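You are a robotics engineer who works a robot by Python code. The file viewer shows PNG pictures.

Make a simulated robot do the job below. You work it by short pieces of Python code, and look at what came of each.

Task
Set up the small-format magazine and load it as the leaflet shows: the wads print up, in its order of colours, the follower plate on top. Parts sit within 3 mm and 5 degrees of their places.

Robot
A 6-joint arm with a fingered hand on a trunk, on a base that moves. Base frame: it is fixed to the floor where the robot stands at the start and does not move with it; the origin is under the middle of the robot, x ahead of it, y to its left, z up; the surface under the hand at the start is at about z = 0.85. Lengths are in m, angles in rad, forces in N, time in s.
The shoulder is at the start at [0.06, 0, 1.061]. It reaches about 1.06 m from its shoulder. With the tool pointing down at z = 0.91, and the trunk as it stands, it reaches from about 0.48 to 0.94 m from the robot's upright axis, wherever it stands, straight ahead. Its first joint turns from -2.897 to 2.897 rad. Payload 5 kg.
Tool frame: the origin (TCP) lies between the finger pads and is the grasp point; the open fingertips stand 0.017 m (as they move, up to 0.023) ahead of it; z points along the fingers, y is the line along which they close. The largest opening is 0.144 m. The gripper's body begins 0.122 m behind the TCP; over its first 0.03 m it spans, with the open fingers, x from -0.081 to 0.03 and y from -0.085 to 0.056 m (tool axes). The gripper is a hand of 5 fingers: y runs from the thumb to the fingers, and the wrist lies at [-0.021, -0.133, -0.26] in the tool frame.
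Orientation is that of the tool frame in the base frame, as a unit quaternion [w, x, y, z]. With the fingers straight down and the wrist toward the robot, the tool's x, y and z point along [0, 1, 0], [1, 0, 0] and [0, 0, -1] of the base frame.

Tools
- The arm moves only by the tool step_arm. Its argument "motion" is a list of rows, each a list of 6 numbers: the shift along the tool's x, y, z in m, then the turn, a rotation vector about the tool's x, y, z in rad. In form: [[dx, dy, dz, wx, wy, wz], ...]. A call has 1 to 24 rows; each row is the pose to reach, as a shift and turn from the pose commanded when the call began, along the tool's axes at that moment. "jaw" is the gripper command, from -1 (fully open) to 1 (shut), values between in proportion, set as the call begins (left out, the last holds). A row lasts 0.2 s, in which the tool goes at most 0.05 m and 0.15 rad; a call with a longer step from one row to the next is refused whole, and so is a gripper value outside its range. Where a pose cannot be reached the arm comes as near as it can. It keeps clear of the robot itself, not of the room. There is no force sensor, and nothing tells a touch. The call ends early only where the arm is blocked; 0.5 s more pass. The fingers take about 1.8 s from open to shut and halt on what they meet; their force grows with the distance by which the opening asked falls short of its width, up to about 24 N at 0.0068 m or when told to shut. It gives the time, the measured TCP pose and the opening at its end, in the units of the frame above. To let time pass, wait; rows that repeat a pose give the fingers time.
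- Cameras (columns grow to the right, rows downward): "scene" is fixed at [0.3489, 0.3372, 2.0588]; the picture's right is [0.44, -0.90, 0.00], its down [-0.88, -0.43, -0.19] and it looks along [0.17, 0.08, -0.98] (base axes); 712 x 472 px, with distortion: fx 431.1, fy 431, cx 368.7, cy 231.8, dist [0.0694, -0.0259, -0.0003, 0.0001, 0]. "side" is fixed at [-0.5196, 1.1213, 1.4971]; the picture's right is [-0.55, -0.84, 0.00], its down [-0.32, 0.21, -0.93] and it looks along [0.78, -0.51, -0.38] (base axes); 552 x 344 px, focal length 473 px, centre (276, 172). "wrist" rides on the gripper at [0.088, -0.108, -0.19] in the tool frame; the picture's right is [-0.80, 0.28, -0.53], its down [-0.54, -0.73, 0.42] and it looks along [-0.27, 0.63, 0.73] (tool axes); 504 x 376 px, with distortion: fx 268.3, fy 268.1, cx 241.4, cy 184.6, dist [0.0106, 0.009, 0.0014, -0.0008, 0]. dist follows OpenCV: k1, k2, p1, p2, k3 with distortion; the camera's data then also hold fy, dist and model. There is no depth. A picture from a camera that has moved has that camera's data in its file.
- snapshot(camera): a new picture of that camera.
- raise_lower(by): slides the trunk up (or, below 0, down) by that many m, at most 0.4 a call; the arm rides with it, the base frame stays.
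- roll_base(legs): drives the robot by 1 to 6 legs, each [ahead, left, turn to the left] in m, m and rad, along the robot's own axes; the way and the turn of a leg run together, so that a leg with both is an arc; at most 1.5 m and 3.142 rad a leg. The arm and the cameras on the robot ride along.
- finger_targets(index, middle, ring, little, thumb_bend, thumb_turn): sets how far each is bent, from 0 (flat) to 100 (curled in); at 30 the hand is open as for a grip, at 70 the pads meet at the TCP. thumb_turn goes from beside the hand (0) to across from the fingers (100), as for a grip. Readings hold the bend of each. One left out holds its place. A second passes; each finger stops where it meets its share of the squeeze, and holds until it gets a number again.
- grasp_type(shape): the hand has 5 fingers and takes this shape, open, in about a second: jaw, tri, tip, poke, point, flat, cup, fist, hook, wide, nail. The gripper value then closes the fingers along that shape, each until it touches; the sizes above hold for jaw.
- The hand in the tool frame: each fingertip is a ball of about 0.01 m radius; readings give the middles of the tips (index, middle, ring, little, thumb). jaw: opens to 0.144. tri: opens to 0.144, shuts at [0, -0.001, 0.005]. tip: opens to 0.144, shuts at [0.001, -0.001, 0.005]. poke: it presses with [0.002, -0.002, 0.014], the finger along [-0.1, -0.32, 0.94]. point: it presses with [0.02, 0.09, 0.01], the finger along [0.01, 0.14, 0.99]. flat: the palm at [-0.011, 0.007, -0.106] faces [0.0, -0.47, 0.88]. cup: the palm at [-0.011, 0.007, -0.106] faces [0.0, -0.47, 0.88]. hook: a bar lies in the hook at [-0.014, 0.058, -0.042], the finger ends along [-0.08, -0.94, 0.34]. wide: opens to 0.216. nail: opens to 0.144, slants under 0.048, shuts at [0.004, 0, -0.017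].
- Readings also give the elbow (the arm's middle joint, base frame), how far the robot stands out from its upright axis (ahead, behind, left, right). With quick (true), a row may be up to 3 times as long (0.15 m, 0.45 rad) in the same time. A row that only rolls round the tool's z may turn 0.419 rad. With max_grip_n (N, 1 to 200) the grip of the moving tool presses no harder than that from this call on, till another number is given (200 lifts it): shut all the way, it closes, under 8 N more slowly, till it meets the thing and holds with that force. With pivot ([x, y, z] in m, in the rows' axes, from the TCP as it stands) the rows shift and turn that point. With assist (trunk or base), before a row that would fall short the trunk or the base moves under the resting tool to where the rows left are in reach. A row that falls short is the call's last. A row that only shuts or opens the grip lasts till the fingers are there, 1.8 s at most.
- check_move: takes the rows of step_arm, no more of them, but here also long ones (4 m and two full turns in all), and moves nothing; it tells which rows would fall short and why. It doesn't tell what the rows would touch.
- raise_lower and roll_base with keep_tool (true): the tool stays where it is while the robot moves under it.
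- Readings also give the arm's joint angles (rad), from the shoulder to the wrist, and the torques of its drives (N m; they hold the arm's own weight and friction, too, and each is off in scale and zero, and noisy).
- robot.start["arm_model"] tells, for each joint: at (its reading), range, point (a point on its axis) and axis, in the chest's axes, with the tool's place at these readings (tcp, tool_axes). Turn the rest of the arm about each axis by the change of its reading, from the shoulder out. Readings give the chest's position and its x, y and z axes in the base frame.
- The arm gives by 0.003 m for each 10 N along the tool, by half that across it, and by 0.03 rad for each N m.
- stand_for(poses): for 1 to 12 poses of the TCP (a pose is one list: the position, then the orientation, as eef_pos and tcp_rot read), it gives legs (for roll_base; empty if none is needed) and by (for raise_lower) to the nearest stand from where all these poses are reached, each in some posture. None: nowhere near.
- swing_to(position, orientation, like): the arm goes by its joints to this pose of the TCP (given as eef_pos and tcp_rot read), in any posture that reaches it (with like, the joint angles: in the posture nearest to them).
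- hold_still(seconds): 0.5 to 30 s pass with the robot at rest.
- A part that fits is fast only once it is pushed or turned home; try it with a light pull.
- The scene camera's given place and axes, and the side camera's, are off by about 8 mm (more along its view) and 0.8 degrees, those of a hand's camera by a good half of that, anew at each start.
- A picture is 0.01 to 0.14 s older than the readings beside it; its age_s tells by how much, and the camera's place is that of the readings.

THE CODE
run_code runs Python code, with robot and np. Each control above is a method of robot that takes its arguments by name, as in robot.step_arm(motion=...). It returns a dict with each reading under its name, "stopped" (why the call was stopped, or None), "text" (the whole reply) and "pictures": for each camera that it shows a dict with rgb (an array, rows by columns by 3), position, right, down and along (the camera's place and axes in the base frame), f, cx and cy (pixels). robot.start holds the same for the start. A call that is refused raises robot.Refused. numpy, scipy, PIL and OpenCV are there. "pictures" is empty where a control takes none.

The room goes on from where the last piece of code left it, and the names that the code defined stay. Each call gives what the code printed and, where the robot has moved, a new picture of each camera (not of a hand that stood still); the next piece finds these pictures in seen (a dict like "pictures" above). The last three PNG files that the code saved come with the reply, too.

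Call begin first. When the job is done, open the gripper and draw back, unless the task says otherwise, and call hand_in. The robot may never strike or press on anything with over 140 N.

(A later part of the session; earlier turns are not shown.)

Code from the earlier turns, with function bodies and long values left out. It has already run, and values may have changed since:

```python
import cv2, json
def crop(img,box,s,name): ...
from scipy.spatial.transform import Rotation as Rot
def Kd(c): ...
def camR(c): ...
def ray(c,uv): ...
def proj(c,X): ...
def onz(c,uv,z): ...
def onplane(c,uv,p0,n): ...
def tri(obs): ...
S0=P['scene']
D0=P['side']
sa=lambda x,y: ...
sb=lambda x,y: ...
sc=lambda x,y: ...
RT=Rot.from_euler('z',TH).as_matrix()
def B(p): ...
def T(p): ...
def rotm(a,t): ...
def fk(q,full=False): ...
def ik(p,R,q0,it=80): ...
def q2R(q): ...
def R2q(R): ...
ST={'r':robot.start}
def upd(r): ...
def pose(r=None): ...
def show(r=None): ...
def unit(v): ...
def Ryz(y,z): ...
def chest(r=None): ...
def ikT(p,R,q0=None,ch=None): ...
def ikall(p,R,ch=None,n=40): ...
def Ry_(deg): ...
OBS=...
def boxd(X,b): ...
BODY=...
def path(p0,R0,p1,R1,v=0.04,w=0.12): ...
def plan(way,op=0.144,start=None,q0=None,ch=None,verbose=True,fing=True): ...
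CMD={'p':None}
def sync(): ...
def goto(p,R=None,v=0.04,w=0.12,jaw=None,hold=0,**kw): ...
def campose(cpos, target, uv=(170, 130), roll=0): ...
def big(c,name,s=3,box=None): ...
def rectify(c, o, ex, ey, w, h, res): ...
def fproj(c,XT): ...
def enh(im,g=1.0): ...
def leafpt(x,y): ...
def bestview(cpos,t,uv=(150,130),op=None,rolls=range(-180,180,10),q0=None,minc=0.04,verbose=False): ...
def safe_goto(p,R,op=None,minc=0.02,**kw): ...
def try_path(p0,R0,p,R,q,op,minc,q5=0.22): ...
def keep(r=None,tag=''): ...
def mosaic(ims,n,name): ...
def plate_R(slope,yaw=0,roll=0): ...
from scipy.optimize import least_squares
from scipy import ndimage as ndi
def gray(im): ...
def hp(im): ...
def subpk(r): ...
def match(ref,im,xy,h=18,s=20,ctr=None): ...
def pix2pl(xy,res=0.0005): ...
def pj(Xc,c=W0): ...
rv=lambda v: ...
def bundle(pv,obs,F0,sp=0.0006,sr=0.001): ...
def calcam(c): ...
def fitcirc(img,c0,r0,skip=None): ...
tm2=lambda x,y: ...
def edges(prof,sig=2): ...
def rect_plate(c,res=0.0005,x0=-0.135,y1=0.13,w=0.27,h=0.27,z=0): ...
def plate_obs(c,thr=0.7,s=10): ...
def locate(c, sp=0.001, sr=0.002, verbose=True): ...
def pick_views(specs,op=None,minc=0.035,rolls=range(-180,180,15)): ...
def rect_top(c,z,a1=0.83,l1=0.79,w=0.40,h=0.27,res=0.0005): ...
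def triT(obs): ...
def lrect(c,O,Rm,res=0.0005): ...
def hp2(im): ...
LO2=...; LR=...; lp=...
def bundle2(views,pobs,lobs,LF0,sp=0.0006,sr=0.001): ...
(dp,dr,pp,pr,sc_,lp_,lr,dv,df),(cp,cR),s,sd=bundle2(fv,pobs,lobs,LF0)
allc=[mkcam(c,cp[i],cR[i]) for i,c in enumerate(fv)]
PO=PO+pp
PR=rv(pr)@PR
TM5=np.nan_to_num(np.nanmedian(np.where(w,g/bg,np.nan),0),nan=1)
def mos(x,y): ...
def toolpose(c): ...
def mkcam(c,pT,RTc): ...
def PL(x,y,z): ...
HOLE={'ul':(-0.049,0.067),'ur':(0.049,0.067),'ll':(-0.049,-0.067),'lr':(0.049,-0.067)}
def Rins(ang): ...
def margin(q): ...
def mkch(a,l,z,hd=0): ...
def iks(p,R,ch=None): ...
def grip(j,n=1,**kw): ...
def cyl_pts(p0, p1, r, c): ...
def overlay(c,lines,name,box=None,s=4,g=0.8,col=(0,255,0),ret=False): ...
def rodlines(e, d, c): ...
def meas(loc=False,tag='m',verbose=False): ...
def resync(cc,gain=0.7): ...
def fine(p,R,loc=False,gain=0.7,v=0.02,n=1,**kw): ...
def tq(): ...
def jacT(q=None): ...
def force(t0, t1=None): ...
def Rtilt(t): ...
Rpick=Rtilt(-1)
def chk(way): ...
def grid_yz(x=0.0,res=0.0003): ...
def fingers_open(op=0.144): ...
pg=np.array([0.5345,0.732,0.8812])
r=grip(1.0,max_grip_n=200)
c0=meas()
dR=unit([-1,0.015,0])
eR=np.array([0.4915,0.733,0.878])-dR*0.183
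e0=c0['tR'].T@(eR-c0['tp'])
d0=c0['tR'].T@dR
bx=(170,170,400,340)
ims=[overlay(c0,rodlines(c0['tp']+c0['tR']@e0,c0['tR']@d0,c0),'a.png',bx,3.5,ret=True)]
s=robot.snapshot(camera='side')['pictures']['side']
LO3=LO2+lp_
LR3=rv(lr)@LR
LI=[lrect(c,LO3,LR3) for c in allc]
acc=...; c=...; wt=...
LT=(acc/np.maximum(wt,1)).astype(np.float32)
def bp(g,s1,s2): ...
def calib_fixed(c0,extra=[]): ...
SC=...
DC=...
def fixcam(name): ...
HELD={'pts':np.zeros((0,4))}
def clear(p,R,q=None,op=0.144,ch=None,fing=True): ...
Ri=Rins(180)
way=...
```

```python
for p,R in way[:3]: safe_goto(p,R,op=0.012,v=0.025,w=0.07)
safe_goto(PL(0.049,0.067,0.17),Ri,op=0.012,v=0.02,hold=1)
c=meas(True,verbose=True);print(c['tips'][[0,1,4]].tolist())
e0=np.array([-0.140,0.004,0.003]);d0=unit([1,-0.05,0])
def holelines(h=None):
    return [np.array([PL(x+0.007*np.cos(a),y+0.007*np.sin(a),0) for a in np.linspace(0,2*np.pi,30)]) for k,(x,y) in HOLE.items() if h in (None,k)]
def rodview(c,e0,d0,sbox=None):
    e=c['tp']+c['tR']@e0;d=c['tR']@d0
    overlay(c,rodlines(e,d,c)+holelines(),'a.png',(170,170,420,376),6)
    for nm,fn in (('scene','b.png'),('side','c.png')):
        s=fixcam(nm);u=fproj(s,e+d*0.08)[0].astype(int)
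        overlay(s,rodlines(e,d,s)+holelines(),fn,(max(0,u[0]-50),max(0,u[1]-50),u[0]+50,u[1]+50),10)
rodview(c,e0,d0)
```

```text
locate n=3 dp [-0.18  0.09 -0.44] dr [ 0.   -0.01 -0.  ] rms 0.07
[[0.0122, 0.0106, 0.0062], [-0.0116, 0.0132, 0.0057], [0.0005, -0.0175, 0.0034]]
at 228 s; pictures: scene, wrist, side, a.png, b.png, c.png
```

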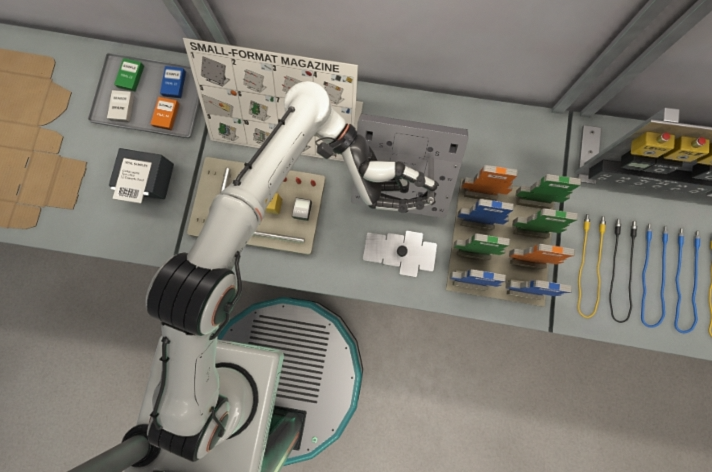

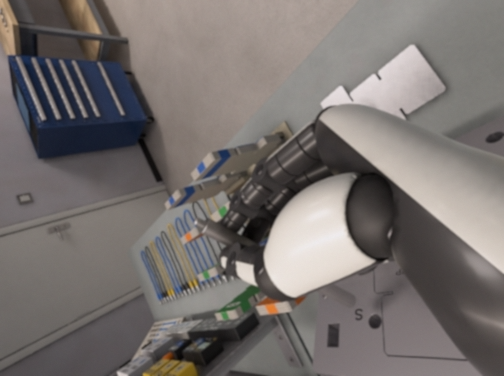

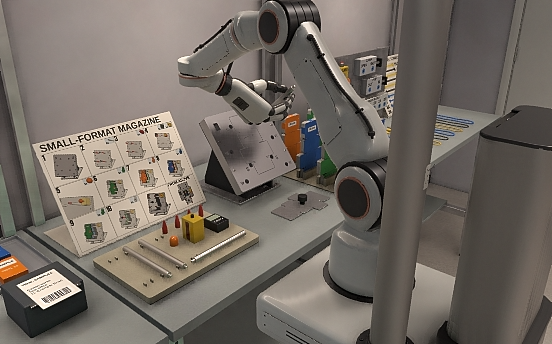

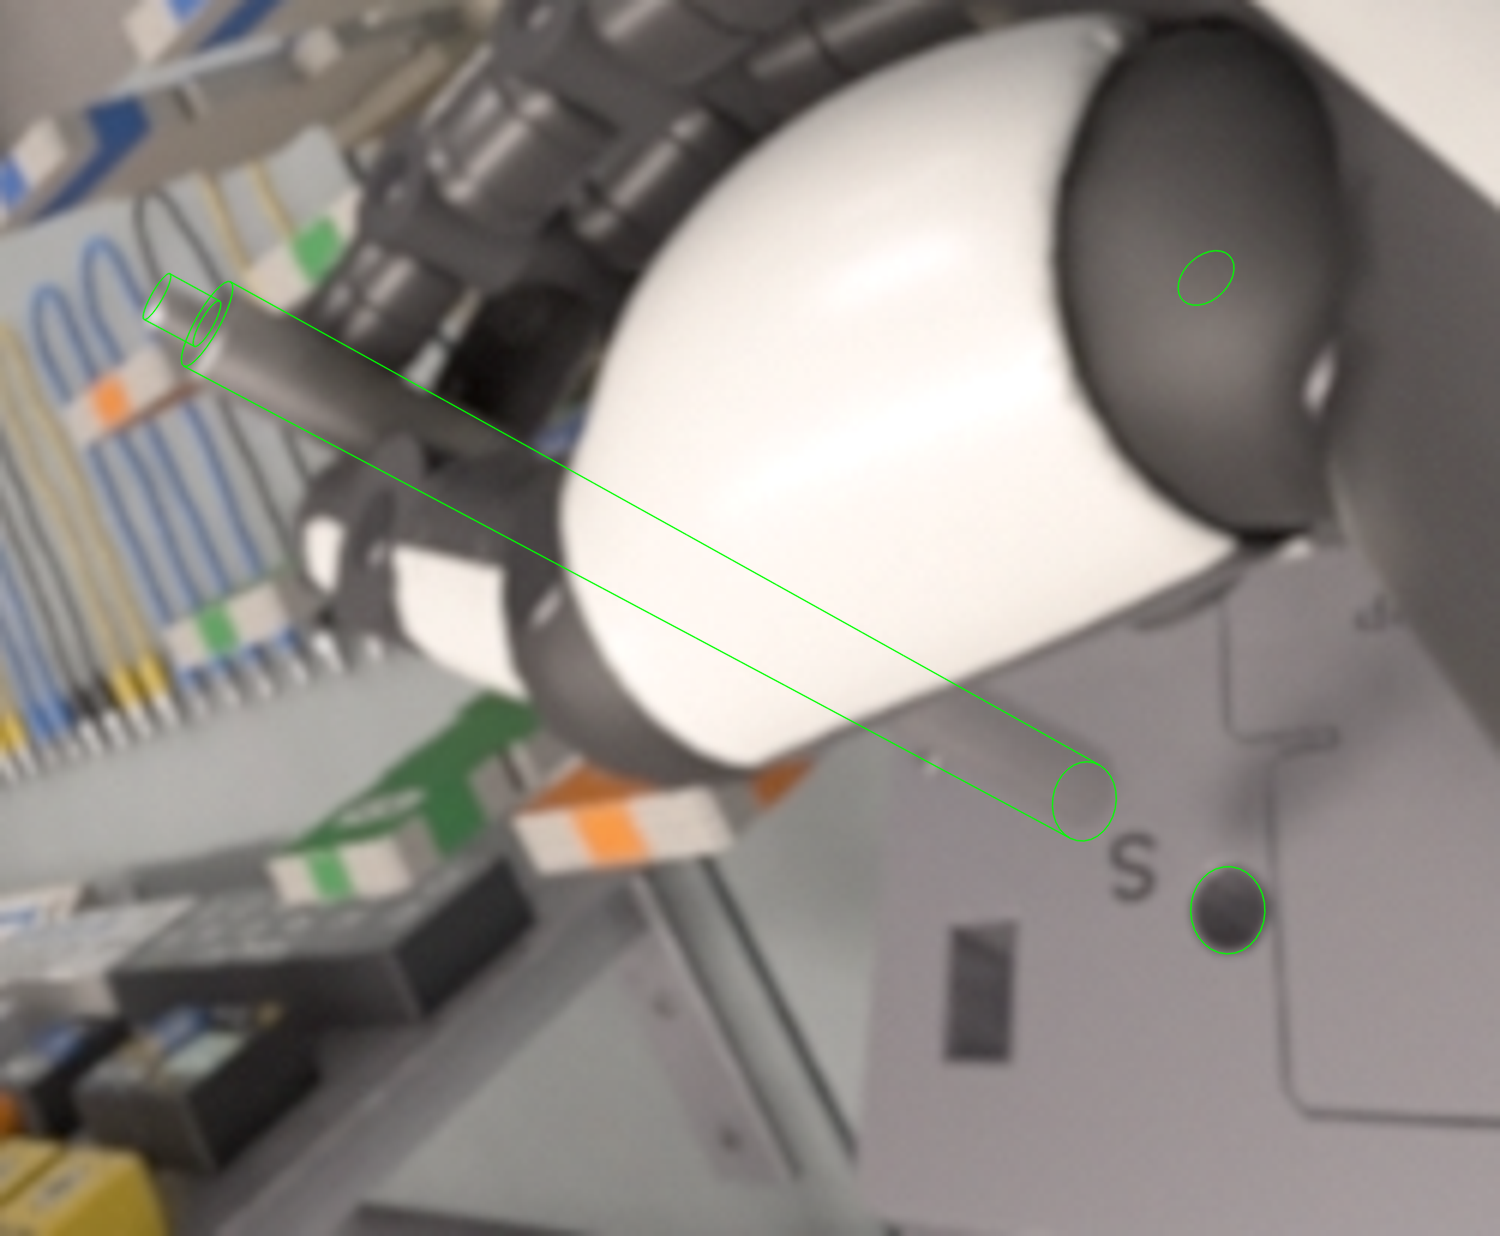

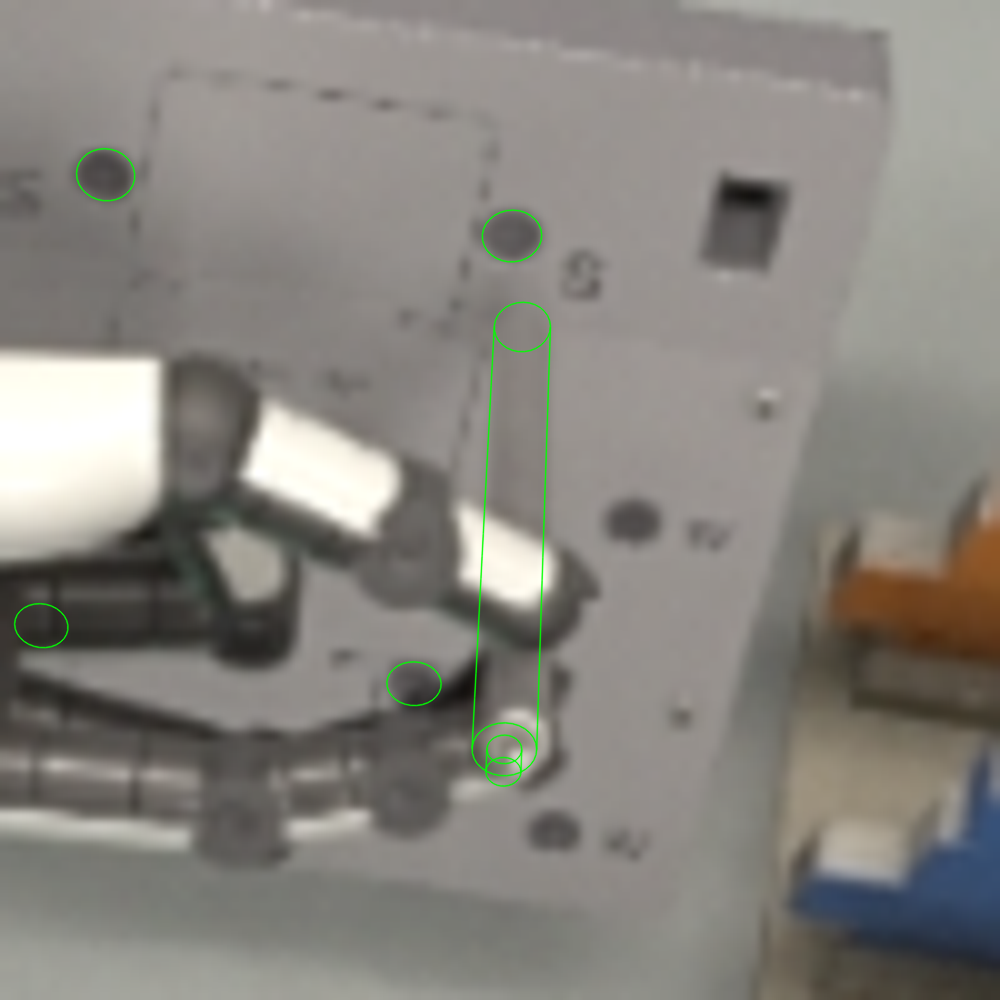

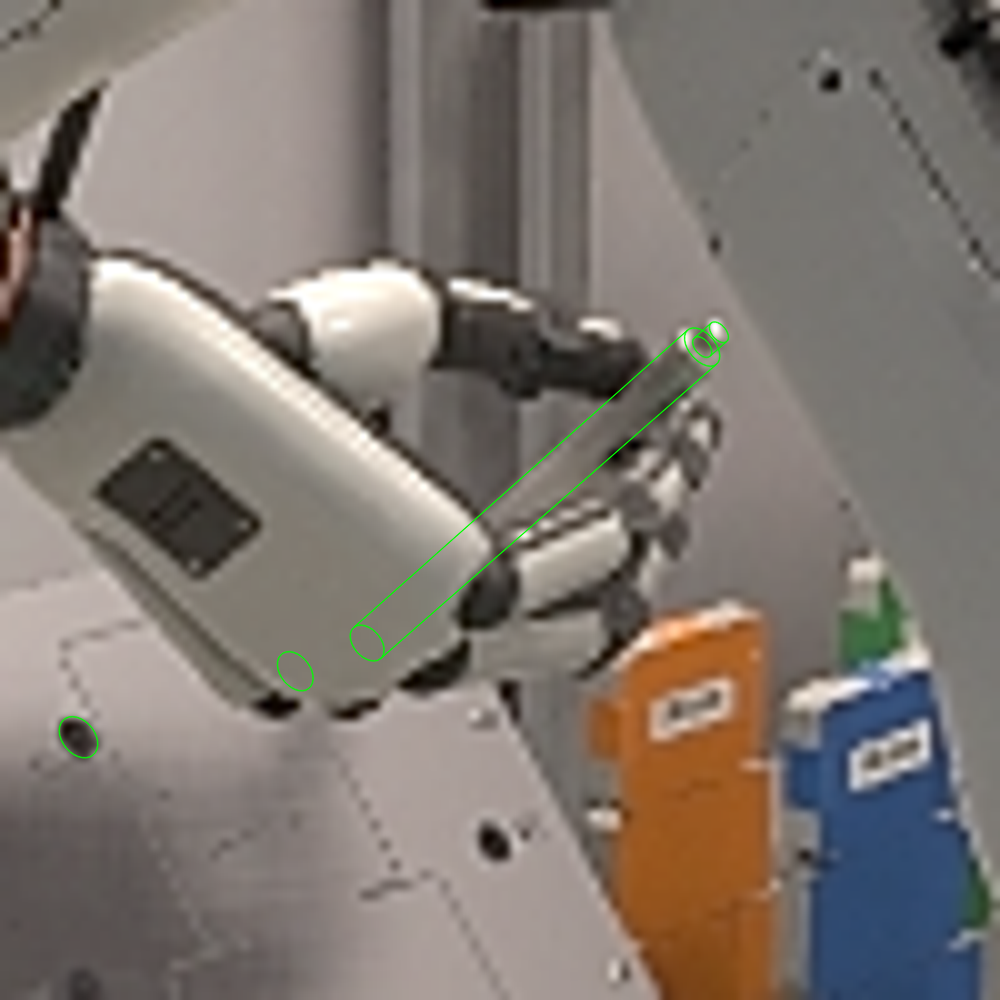

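```python
pA=PL(0.049,0.067,0.17)
sv=[]
for off in ([-0.06,0,0.04],[-0.12,-0.02,0.03],[-0.18,-0.02,0.02],[-0.2,0.08,0.0],[-0.22,0.16,0.0],[-0.16,0.22,0.02]):
    safe_goto(pA+off,Ri,op=0.012,v=0.025,hold=1);c=meas();sv.append((c,fixcam('scene'),fixcam('side')))
def rodsheet(sv,e0,d0):
    ims=[];im2=[];im3=[]
    for c,s,d_ in sv:
        e=c['tp']+c['tR']@e0;d=c['tR']@d0
        ims.append(overlay(c,rodlines(e,d,c),'',(305,275,375,325),7,ret=True))
        for cam,L in ((s,im2),(d_,im3)):
            u=fproj(cam,e+d*0.09)[0].astype(int);L.append(overlay(cam,rodlines(e,d,cam),'',(u[0]-30,u[1]-36,u[0]+30,u[1]+36),9,ret=True))
    mosaic(ims,3,'a.png');mosaic(im2,3,'b.png');mosaic(im3,3,'c.png')
rodsheet(sv,e0,d0)
```

```text
at 236 s; pictures: scene, wrist, side, a.png, b.png, c.png
```

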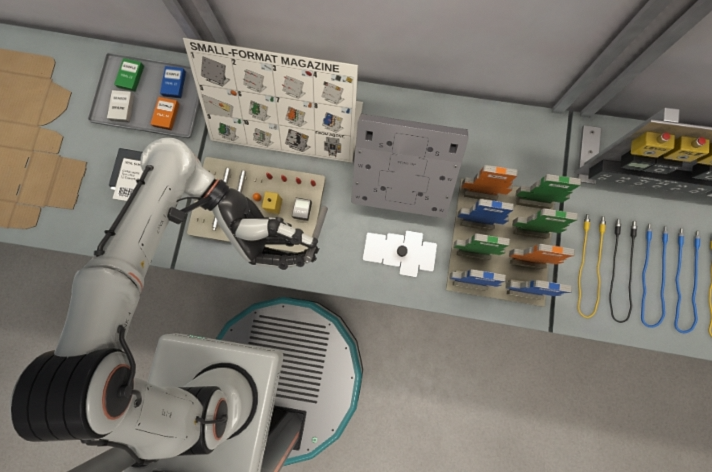

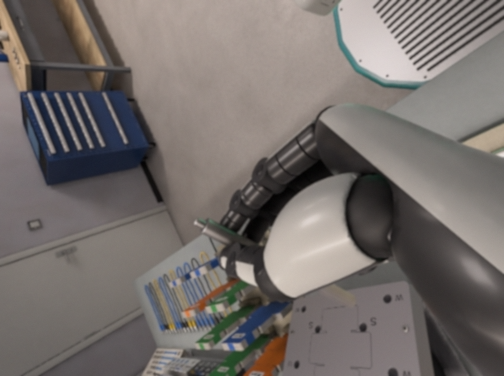

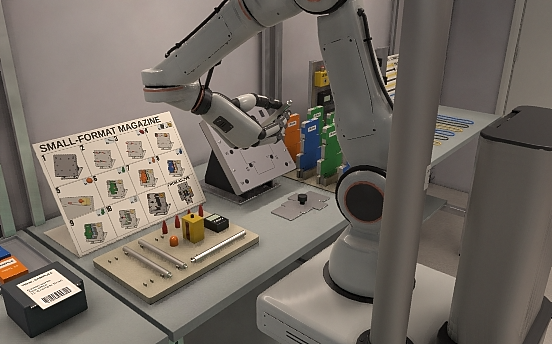

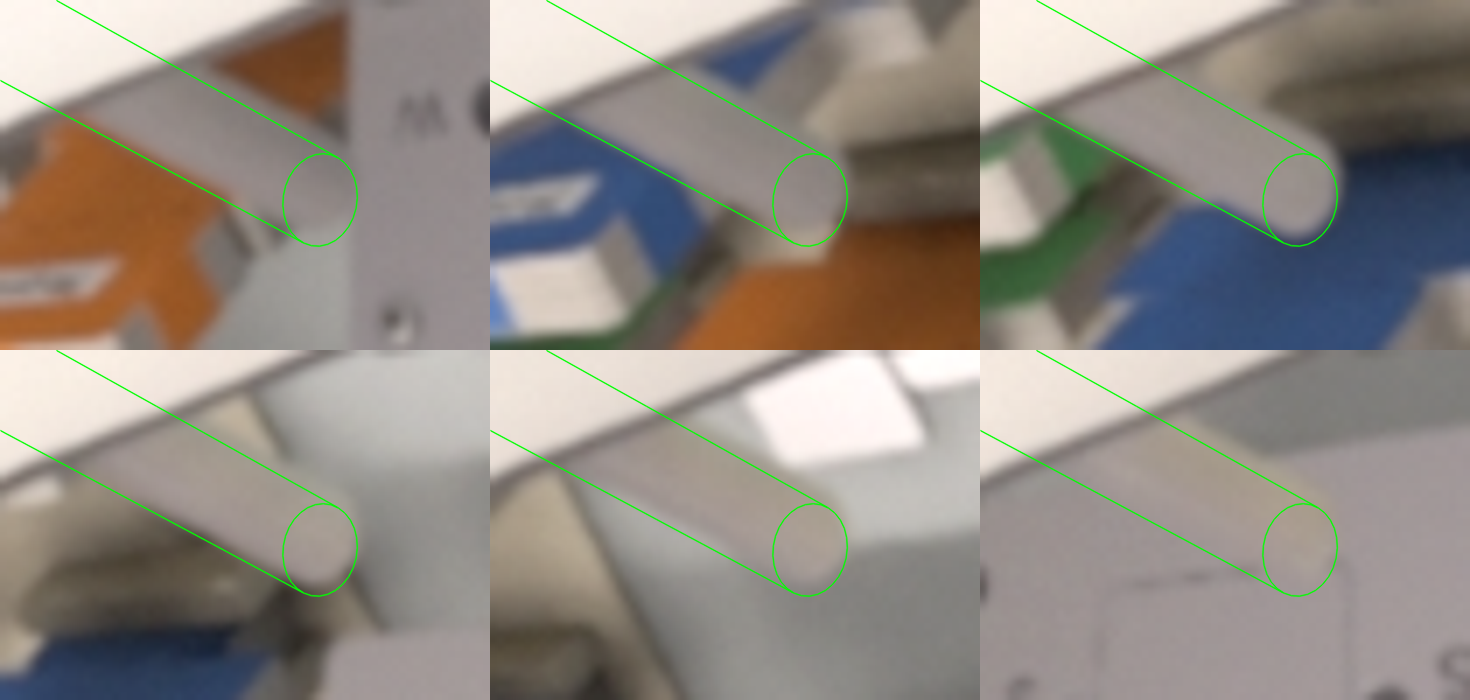

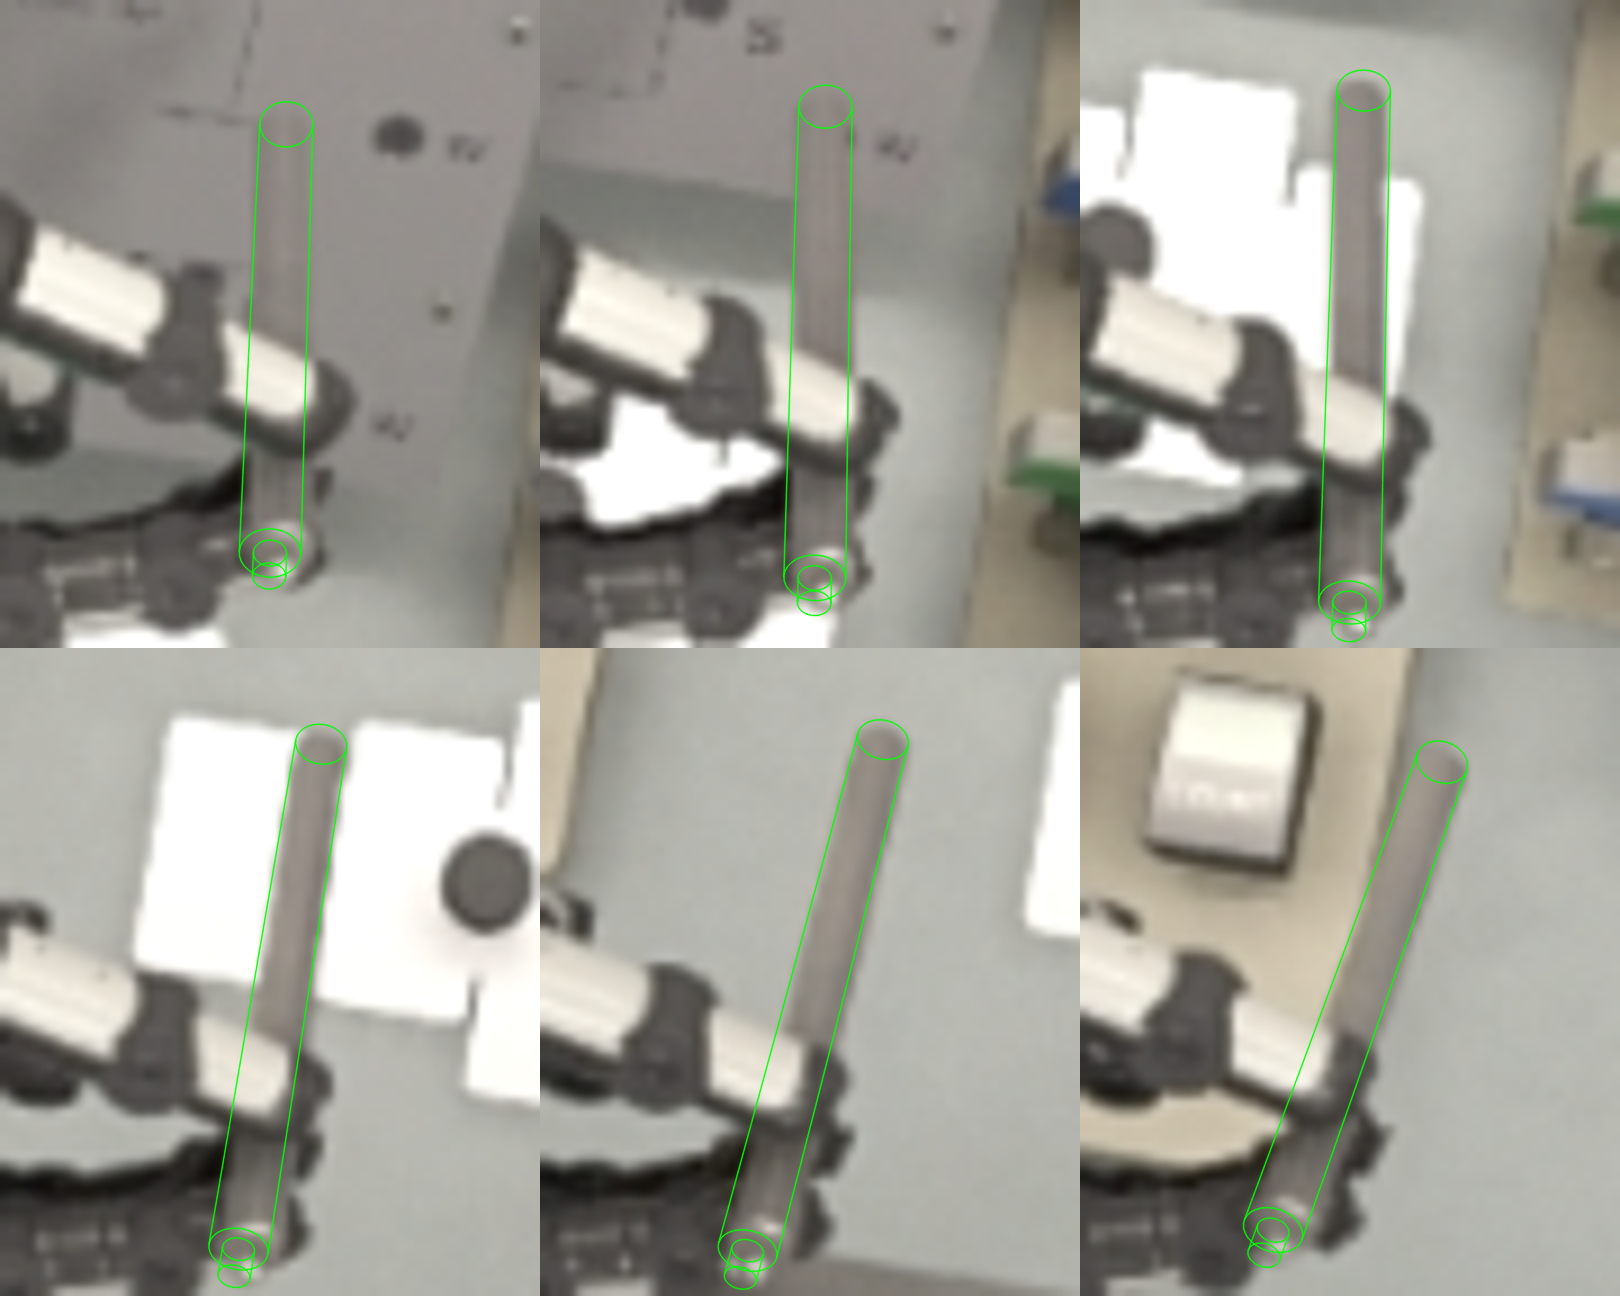

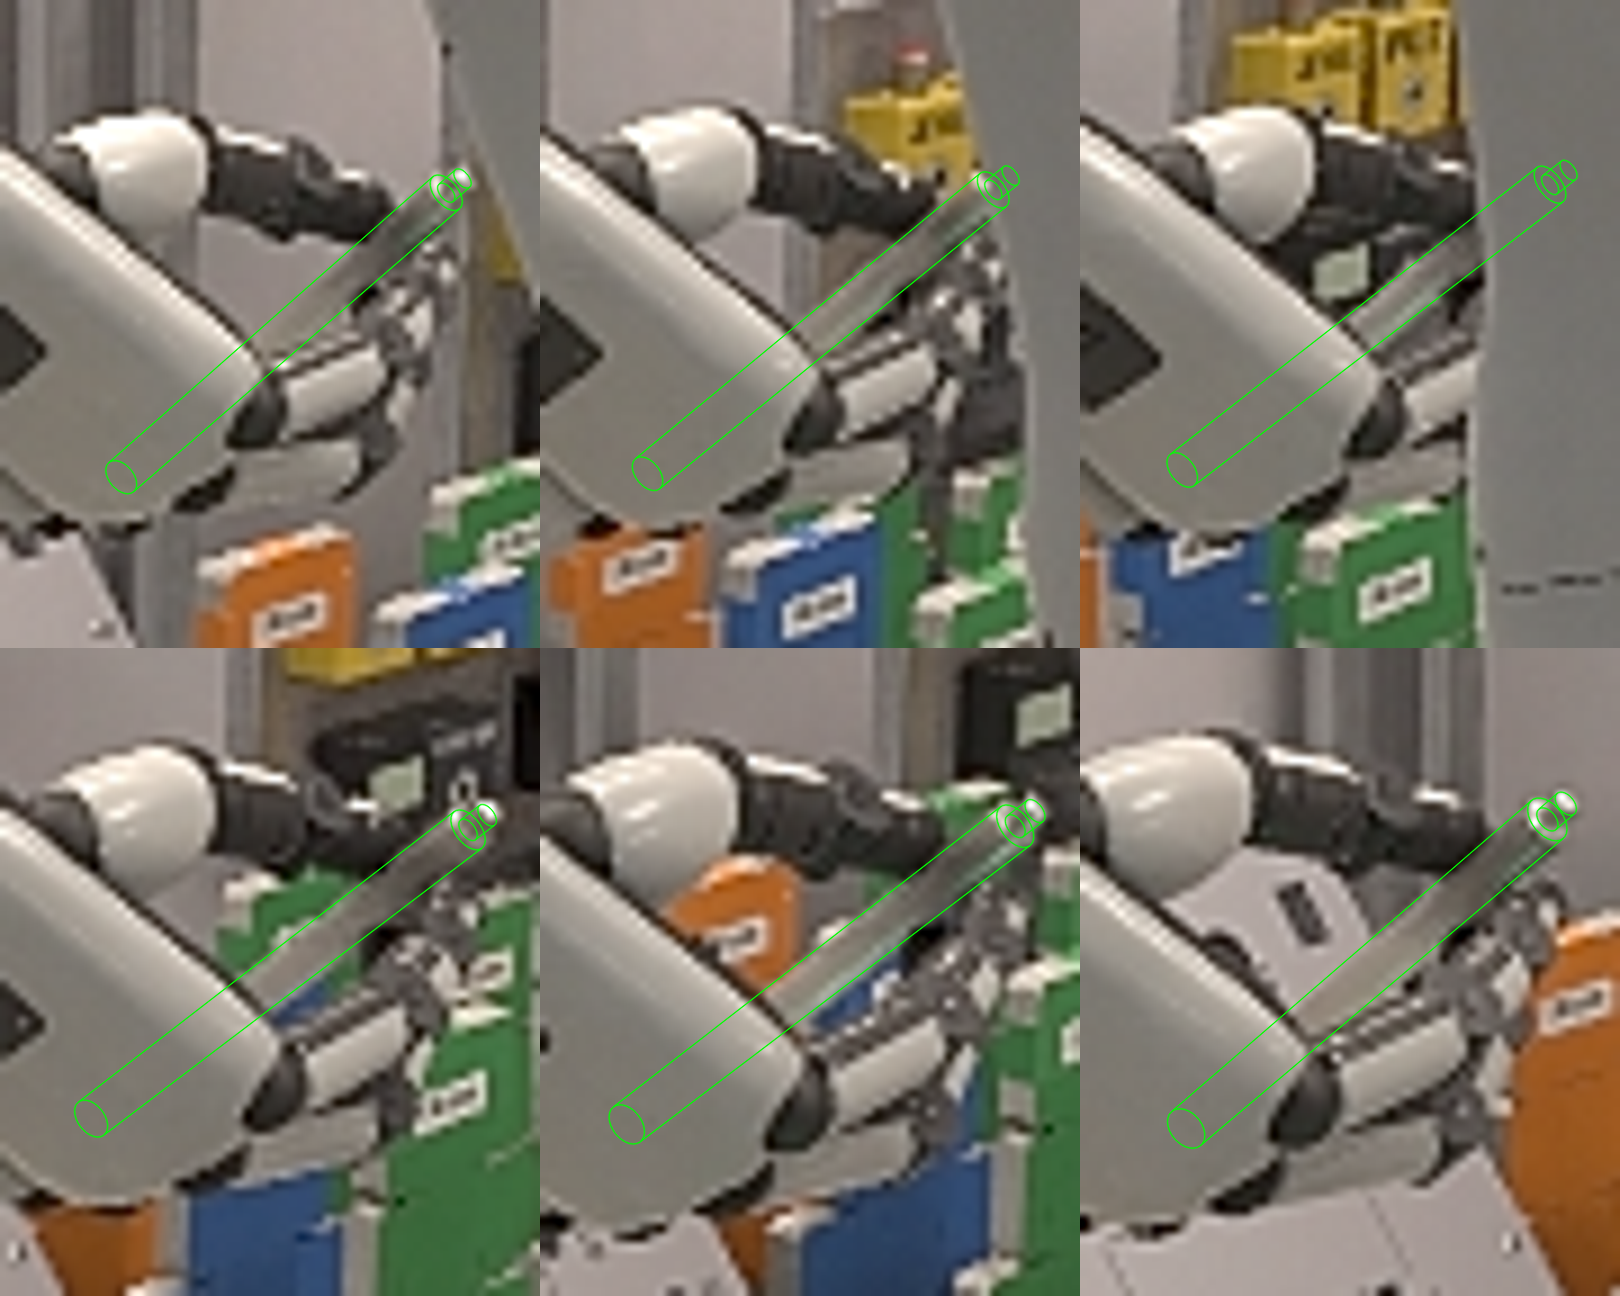

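```python
def limg(c):
    if '_lin' not in c: c['_lin']=(c['rgb'].astype(np.float32)/255)**1.5
    return c['_lin']
def edge_search(c,X,Tn,rng_=3.0,thr=0.012):
    u=fproj(c,X);t=fproj(c,X+Tn*0.001)-u;t/=np.linalg.norm(t,axis=1,keepdims=True)+1e-9;n=np.c_[-t[:,1],t[:,0]]
    s=np.arange(-rng_-1.5,rng_+1.51,0.25);img=limg(c);prof=0
    for k in (-0.7,0,0.7):
        pp_=u[:,None,:]+k*t[:,None,:]+s[None,:,None]*n[:,None,:]
        prof=prof+cv2.remap(img,pp_[...,0].astype(np.float32),pp_[...,1].astype(np.float32),cv2.INTER_LINEAR,borderMode=cv2.BORDER_REPLICATE)/3
    g=np.linalg.norm(ndi.gaussian_filter1d(prof,2.0,axis=1,order=1),axis=2)*4
    pk=np.zeros_like(g,bool);pk[:,1:-1]=(g[:,1:-1]>=g[:,:-2])&(g[:,1:-1]>g[:,2:])
    sc_=np.where(pk&(np.abs(s)<=rng_),np.sqrt(g)*np.exp(-0.5*(s/(rng_*0.7))**2),0)
    k=np.clip(sc_.argmax(1),1,len(s)-2);i=np.arange(len(u));gm=g[i,k]
    dk=(g[i,k-1]-g[i,k+1])/(2*(g[i,k-1]-2*gm+g[i,k+1])-1e-9)
    off=s[k]+0.25*np.clip(dk,-1,1)
    H,W=img.shape[:2];ins=(u[:,0]>3)&(u[:,0]<W-4)&(u[:,1]>3)&(u[:,1]<H-4)
    w=np.where((sc_.max(1)>0)&(gm>thr)&ins,np.minimum(gm/(4*thr),1),0)
    return u+n*off[:,None],n,w
def edge_fit(model,x0,sig,cams,rngs=(3,2,1.5,1.2),sd=0.5,verbose=True,extra=None):
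    x=np.array(x0,float);x0=x.copy();sig=np.array(sig,float)
    for rg in rngs:
        ob=[]
        for c in cams:
            X,Tn=model(x,c);ob.append(edge_search(c,X,Tn,rg))
        def f(x):
            out=[]
            for c,(u,n,w) in zip(cams,ob):
                e=((fproj(c,model(x,c)[0])-u)*n).sum(1)/sd
                out.append(w*e/np.sqrt(np.sqrt(1+e*e))*c.get('w',1.0))
            if extra: out.append(extra(x))
            return np.r_[np.concatenate(out),(x-x0)/sig]
        s=least_squares(f,x,x_scale=sig);x=s.x
    if verbose:
        sdv=np.sqrt(np.diag(np.linalg.inv(s.jac.T@s.jac)))
        print('fit',np.round(x*1000,2),'sd',np.round(sdv*1000,2),'n',[int((o[2]>0).sum()) for o in ob],'rms %.2f'%(np.sqrt((s.fun**2).sum()/max(1,sum((o[2]**2).sum() for o in ob)))*sd))
    return x
def sil(c,e,d,prof):
    # prof: list of (t, r); both silhouette edges of a body of revolution
    o=T(c['position']);v=o-e;v=v-d*(v@d);D=np.linalg.norm(v);v/=D;w=np.cross(d,v);pr_=np.array(prof)
    t,r=pr_[:,:1],pr_[:,1:2];X=[]
    for s in (1,-1):X.append(e+d*t+r*(v*r/D+s*w*np.sqrt(1-(r/D)**2)))
    return np.vstack(X),np.tile(d,(2*len(t),1))
def arc(c,e,d,t,r,end,n=7,span=65):
    # the outline arc of the end face at t; end=-1 for the end toward -d
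    o=T(c['position']);p=e+d*t;v=o-p;s=-np.sign(v@d)*end;v=unit(v-d*(v@d))*s;w=np.cross(d,v)
    a=np.radians(np.linspace(-span,span,n))[:,None]
    return p+r*(v*np.cos(a)+w*np.sin(a)),-v*np.sin(a)+w*np.cos(a)
def cat(L): return np.vstack([a for a,b in L]),np.vstack([b for a,b in L])
def rodpar(x):
    # x: plain end (x,y,z) and the y,z of the axis at tool x=0
    e=x[:3];d=unit(np.array([0,x[3],x[4]])-e);return e,d
def rodmodel(x,c):
    e,d=rodpar(x);e=c['tp']+c['tR']@e;d=c['tR']@d;k=c['kind']
    ts=lambda a,b,n,r=0.0065:[(t,r) for t in np.linspace(a,b,n)]
    if k=='wrist':L=[sil(c,e,d,ts(0.002,0.028,8)+ts(0.160,0.173,5)+ts(0.177,0.182,2,0.0035)),arc(c,e,d,0,0.0065,-1)]
    elif k=='scene':L=[sil(c,e,d,ts(0.003,0.085,10)),arc(c,e,d,0,0.0065,-1,3,40)]
    else:L=[sil(c,e,d,ts(0.09,0.125,4)+ts(0.16,0.17,2))]
    return cat(L)
def bundle_views(sv):
    out=[]
    for c,s,d_ in sv:
        for cam,k in ((c,'wrist'),(s,'scene'),(d_,'side')):
            cam=dict(cam);cam['kind']=k;cam['tp'],cam['tR']=c['tp'],c['tR'];cam['w']=0.7 if k=='wrist' else 0.5;out.append(cam)
    return out
xr=edge_fit(rodmodel,[-0.140,0.005,0.002,-0.0025,0.0045],[0.001,0.005,0.005,0.003,0.003],bundle_views(sv))
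e0,d0=rodpar(xr);print(e0,d0);rodsheet(sv,e0,d0)
```

```text
fit [-139.68    5.88    2.64   -2.07    4.05] sd [0.44 0.26 0.35 0.28 0.51] n [32, 23, 12, 33, 22, 12, 32, 23, 8, 36, 23, 12, 32, 23, 12, 25, 23, 12] rms 0.24
[-0.1397  0.0059  0.0026] [ 0.9983 -0.0569  0.0101]
at 236 s; pictures: a.png, b.png, c.png
```

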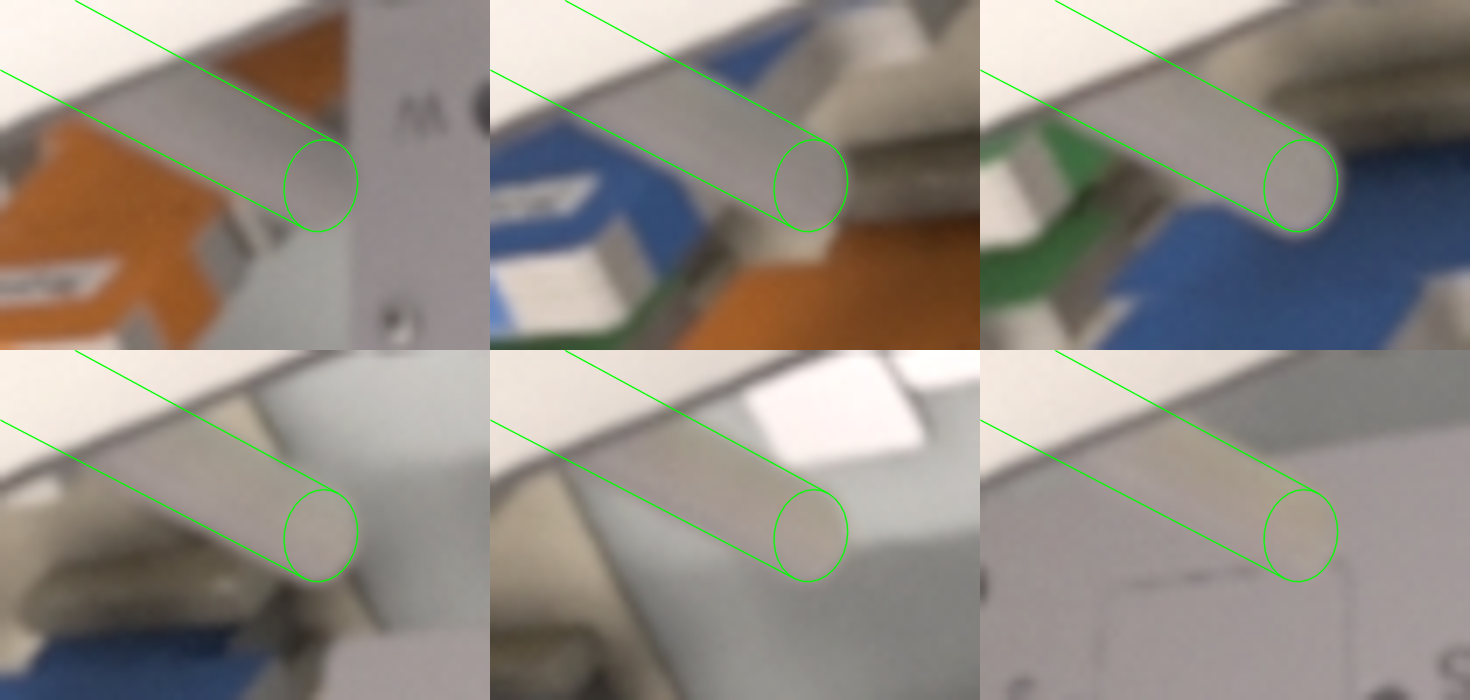

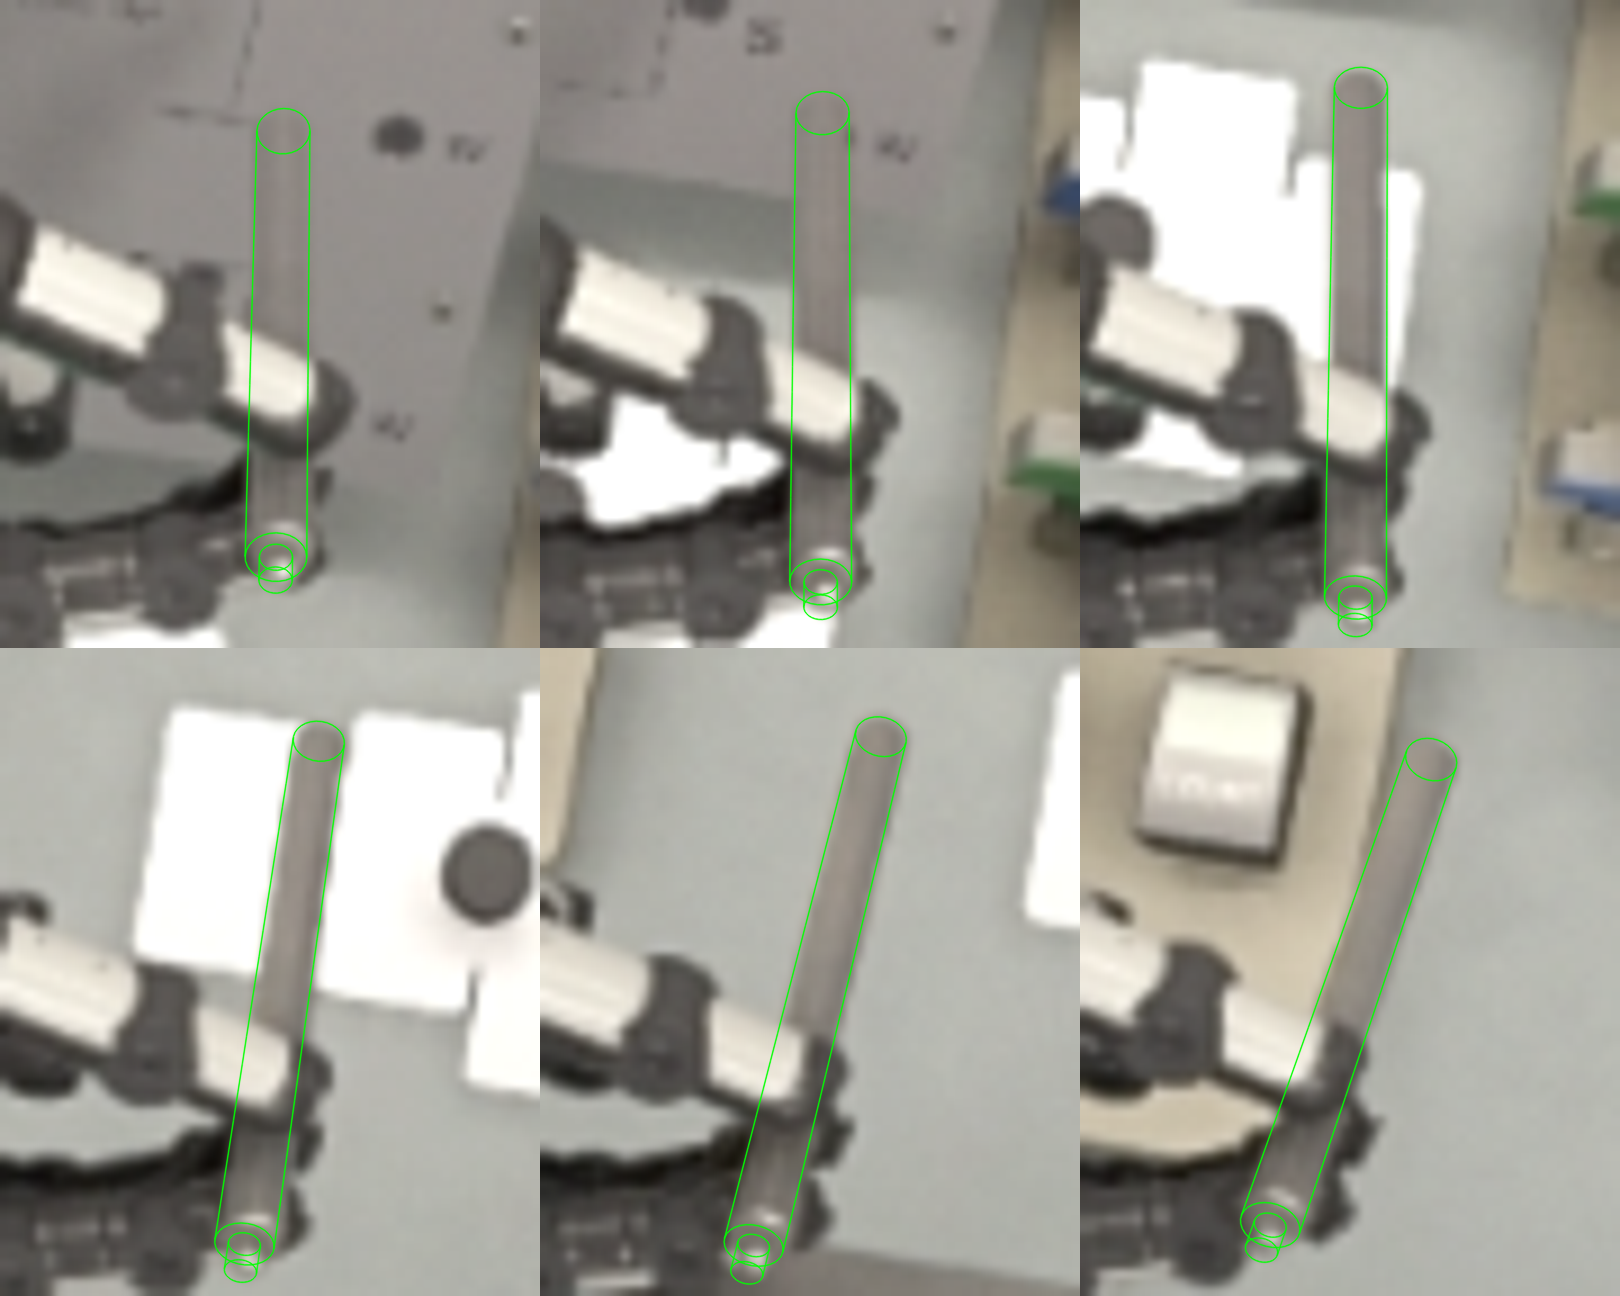

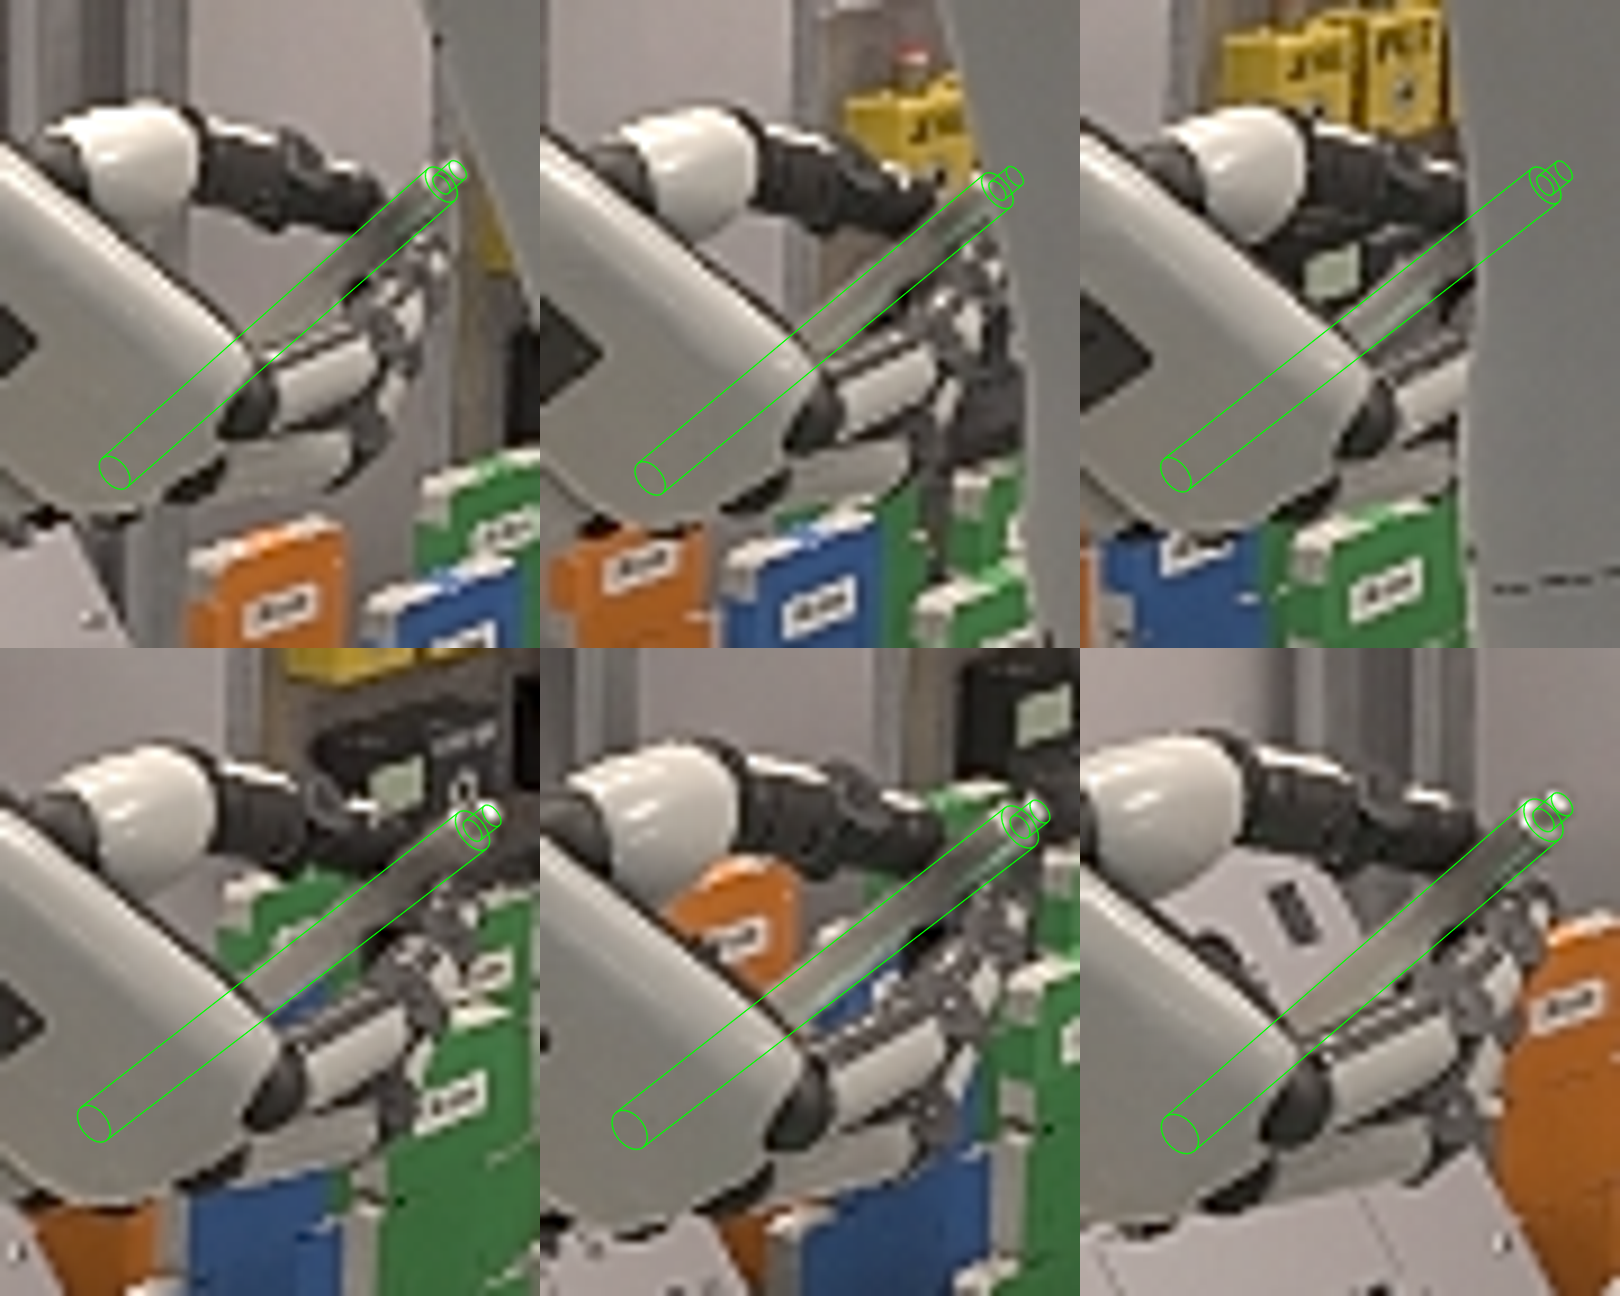

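```python
def align(a,b):
    a=unit(a);b=unit(b);v=np.cross(a,b);s=np.linalg.norm(v)
    return np.eye(3) if s<1e-9 else rv(v/s*np.arctan2(s,a@b))
def toPL(X): return (np.array(X)-PO)@PR
def state(c,e0,d0):
    e=toPL(c['tp']+c['tR']@e0)*1000;d=(c['tR']@d0)@PR
    return e,np.degrees(d[:2])
def servo(tgt,R,e0,d0,n=3,tol=0.25,gain=0.8,loc=True,v=0.01):
    # bring the tool point e0 to tgt (plate coords, m), measured against the plate
    goto(PL(*tgt)-R@e0,R,v=v,hold=1)
    for i in range(n+1):
        c=meas(loc,verbose=(i==0));e,a=state(c,e0,d0);err=e-np.array(tgt)*1000
        print(' err',np.round(err,2),'tilt',np.round(a,2))
        if i==n or (np.linalg.norm(err[:2])<tol and abs(err[2])<0.8 and np.abs(a-np.degrees(((R@d0)@PR)[:2])).max()<0.4):break
        dr=Rot.from_matrix(R@c['tR'].T).as_rotvec()*(0.6 if i==0 else 0.3)
        Rn_=rv(dr)@CMD['R'];pe=CMD['p']+CMD['R']@e0-PR@err/1000*gain
        goto(pe-Rn_@e0,Rn_,hold=1)
    return c
def shift(dx,dy,dz,v=0.004,hold=1,**kw):
    return goto(CMD['p']+PR@np.array([dx,dy,dz])/1000,v=v,hold=hold,**kw)
Rr=Ri@align(d0,[1,0,0]);h=HOLE['ur']
safe_goto(PL(*h,0.08)-Rr@e0,Rr,op=0.012,v=0.025);goto(PL(*h,0.015)-Rr@e0,Rr,v=0.015)
c=servo((*h,0.003),Rr,e0,d0)
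e=c['tp']+c['tR']@e0;d=c['tR']@d0
mosaic([overlay(c,L,'',(310,275,400,345),8,ret=True) for L in ([],rodlines(e,d,c)+holelines())],2,'a.png')
```

```text
locate n=3 dp [ 0.79 -0.25 -0.44] dr [ 0.03 -0.08 -0.07] rms 0.08
 err [ 0.92 -1.41 -2.3 ] tilt [-0.01 -0.05]
 err [-0.29  0.25  0.28] tilt [ 0.15 -0.03]
 err [-0.04  0.03  0.33] tilt [ 0.13 -0.03]
at 242 s; pictures: scene, wrist, side, a.png
```

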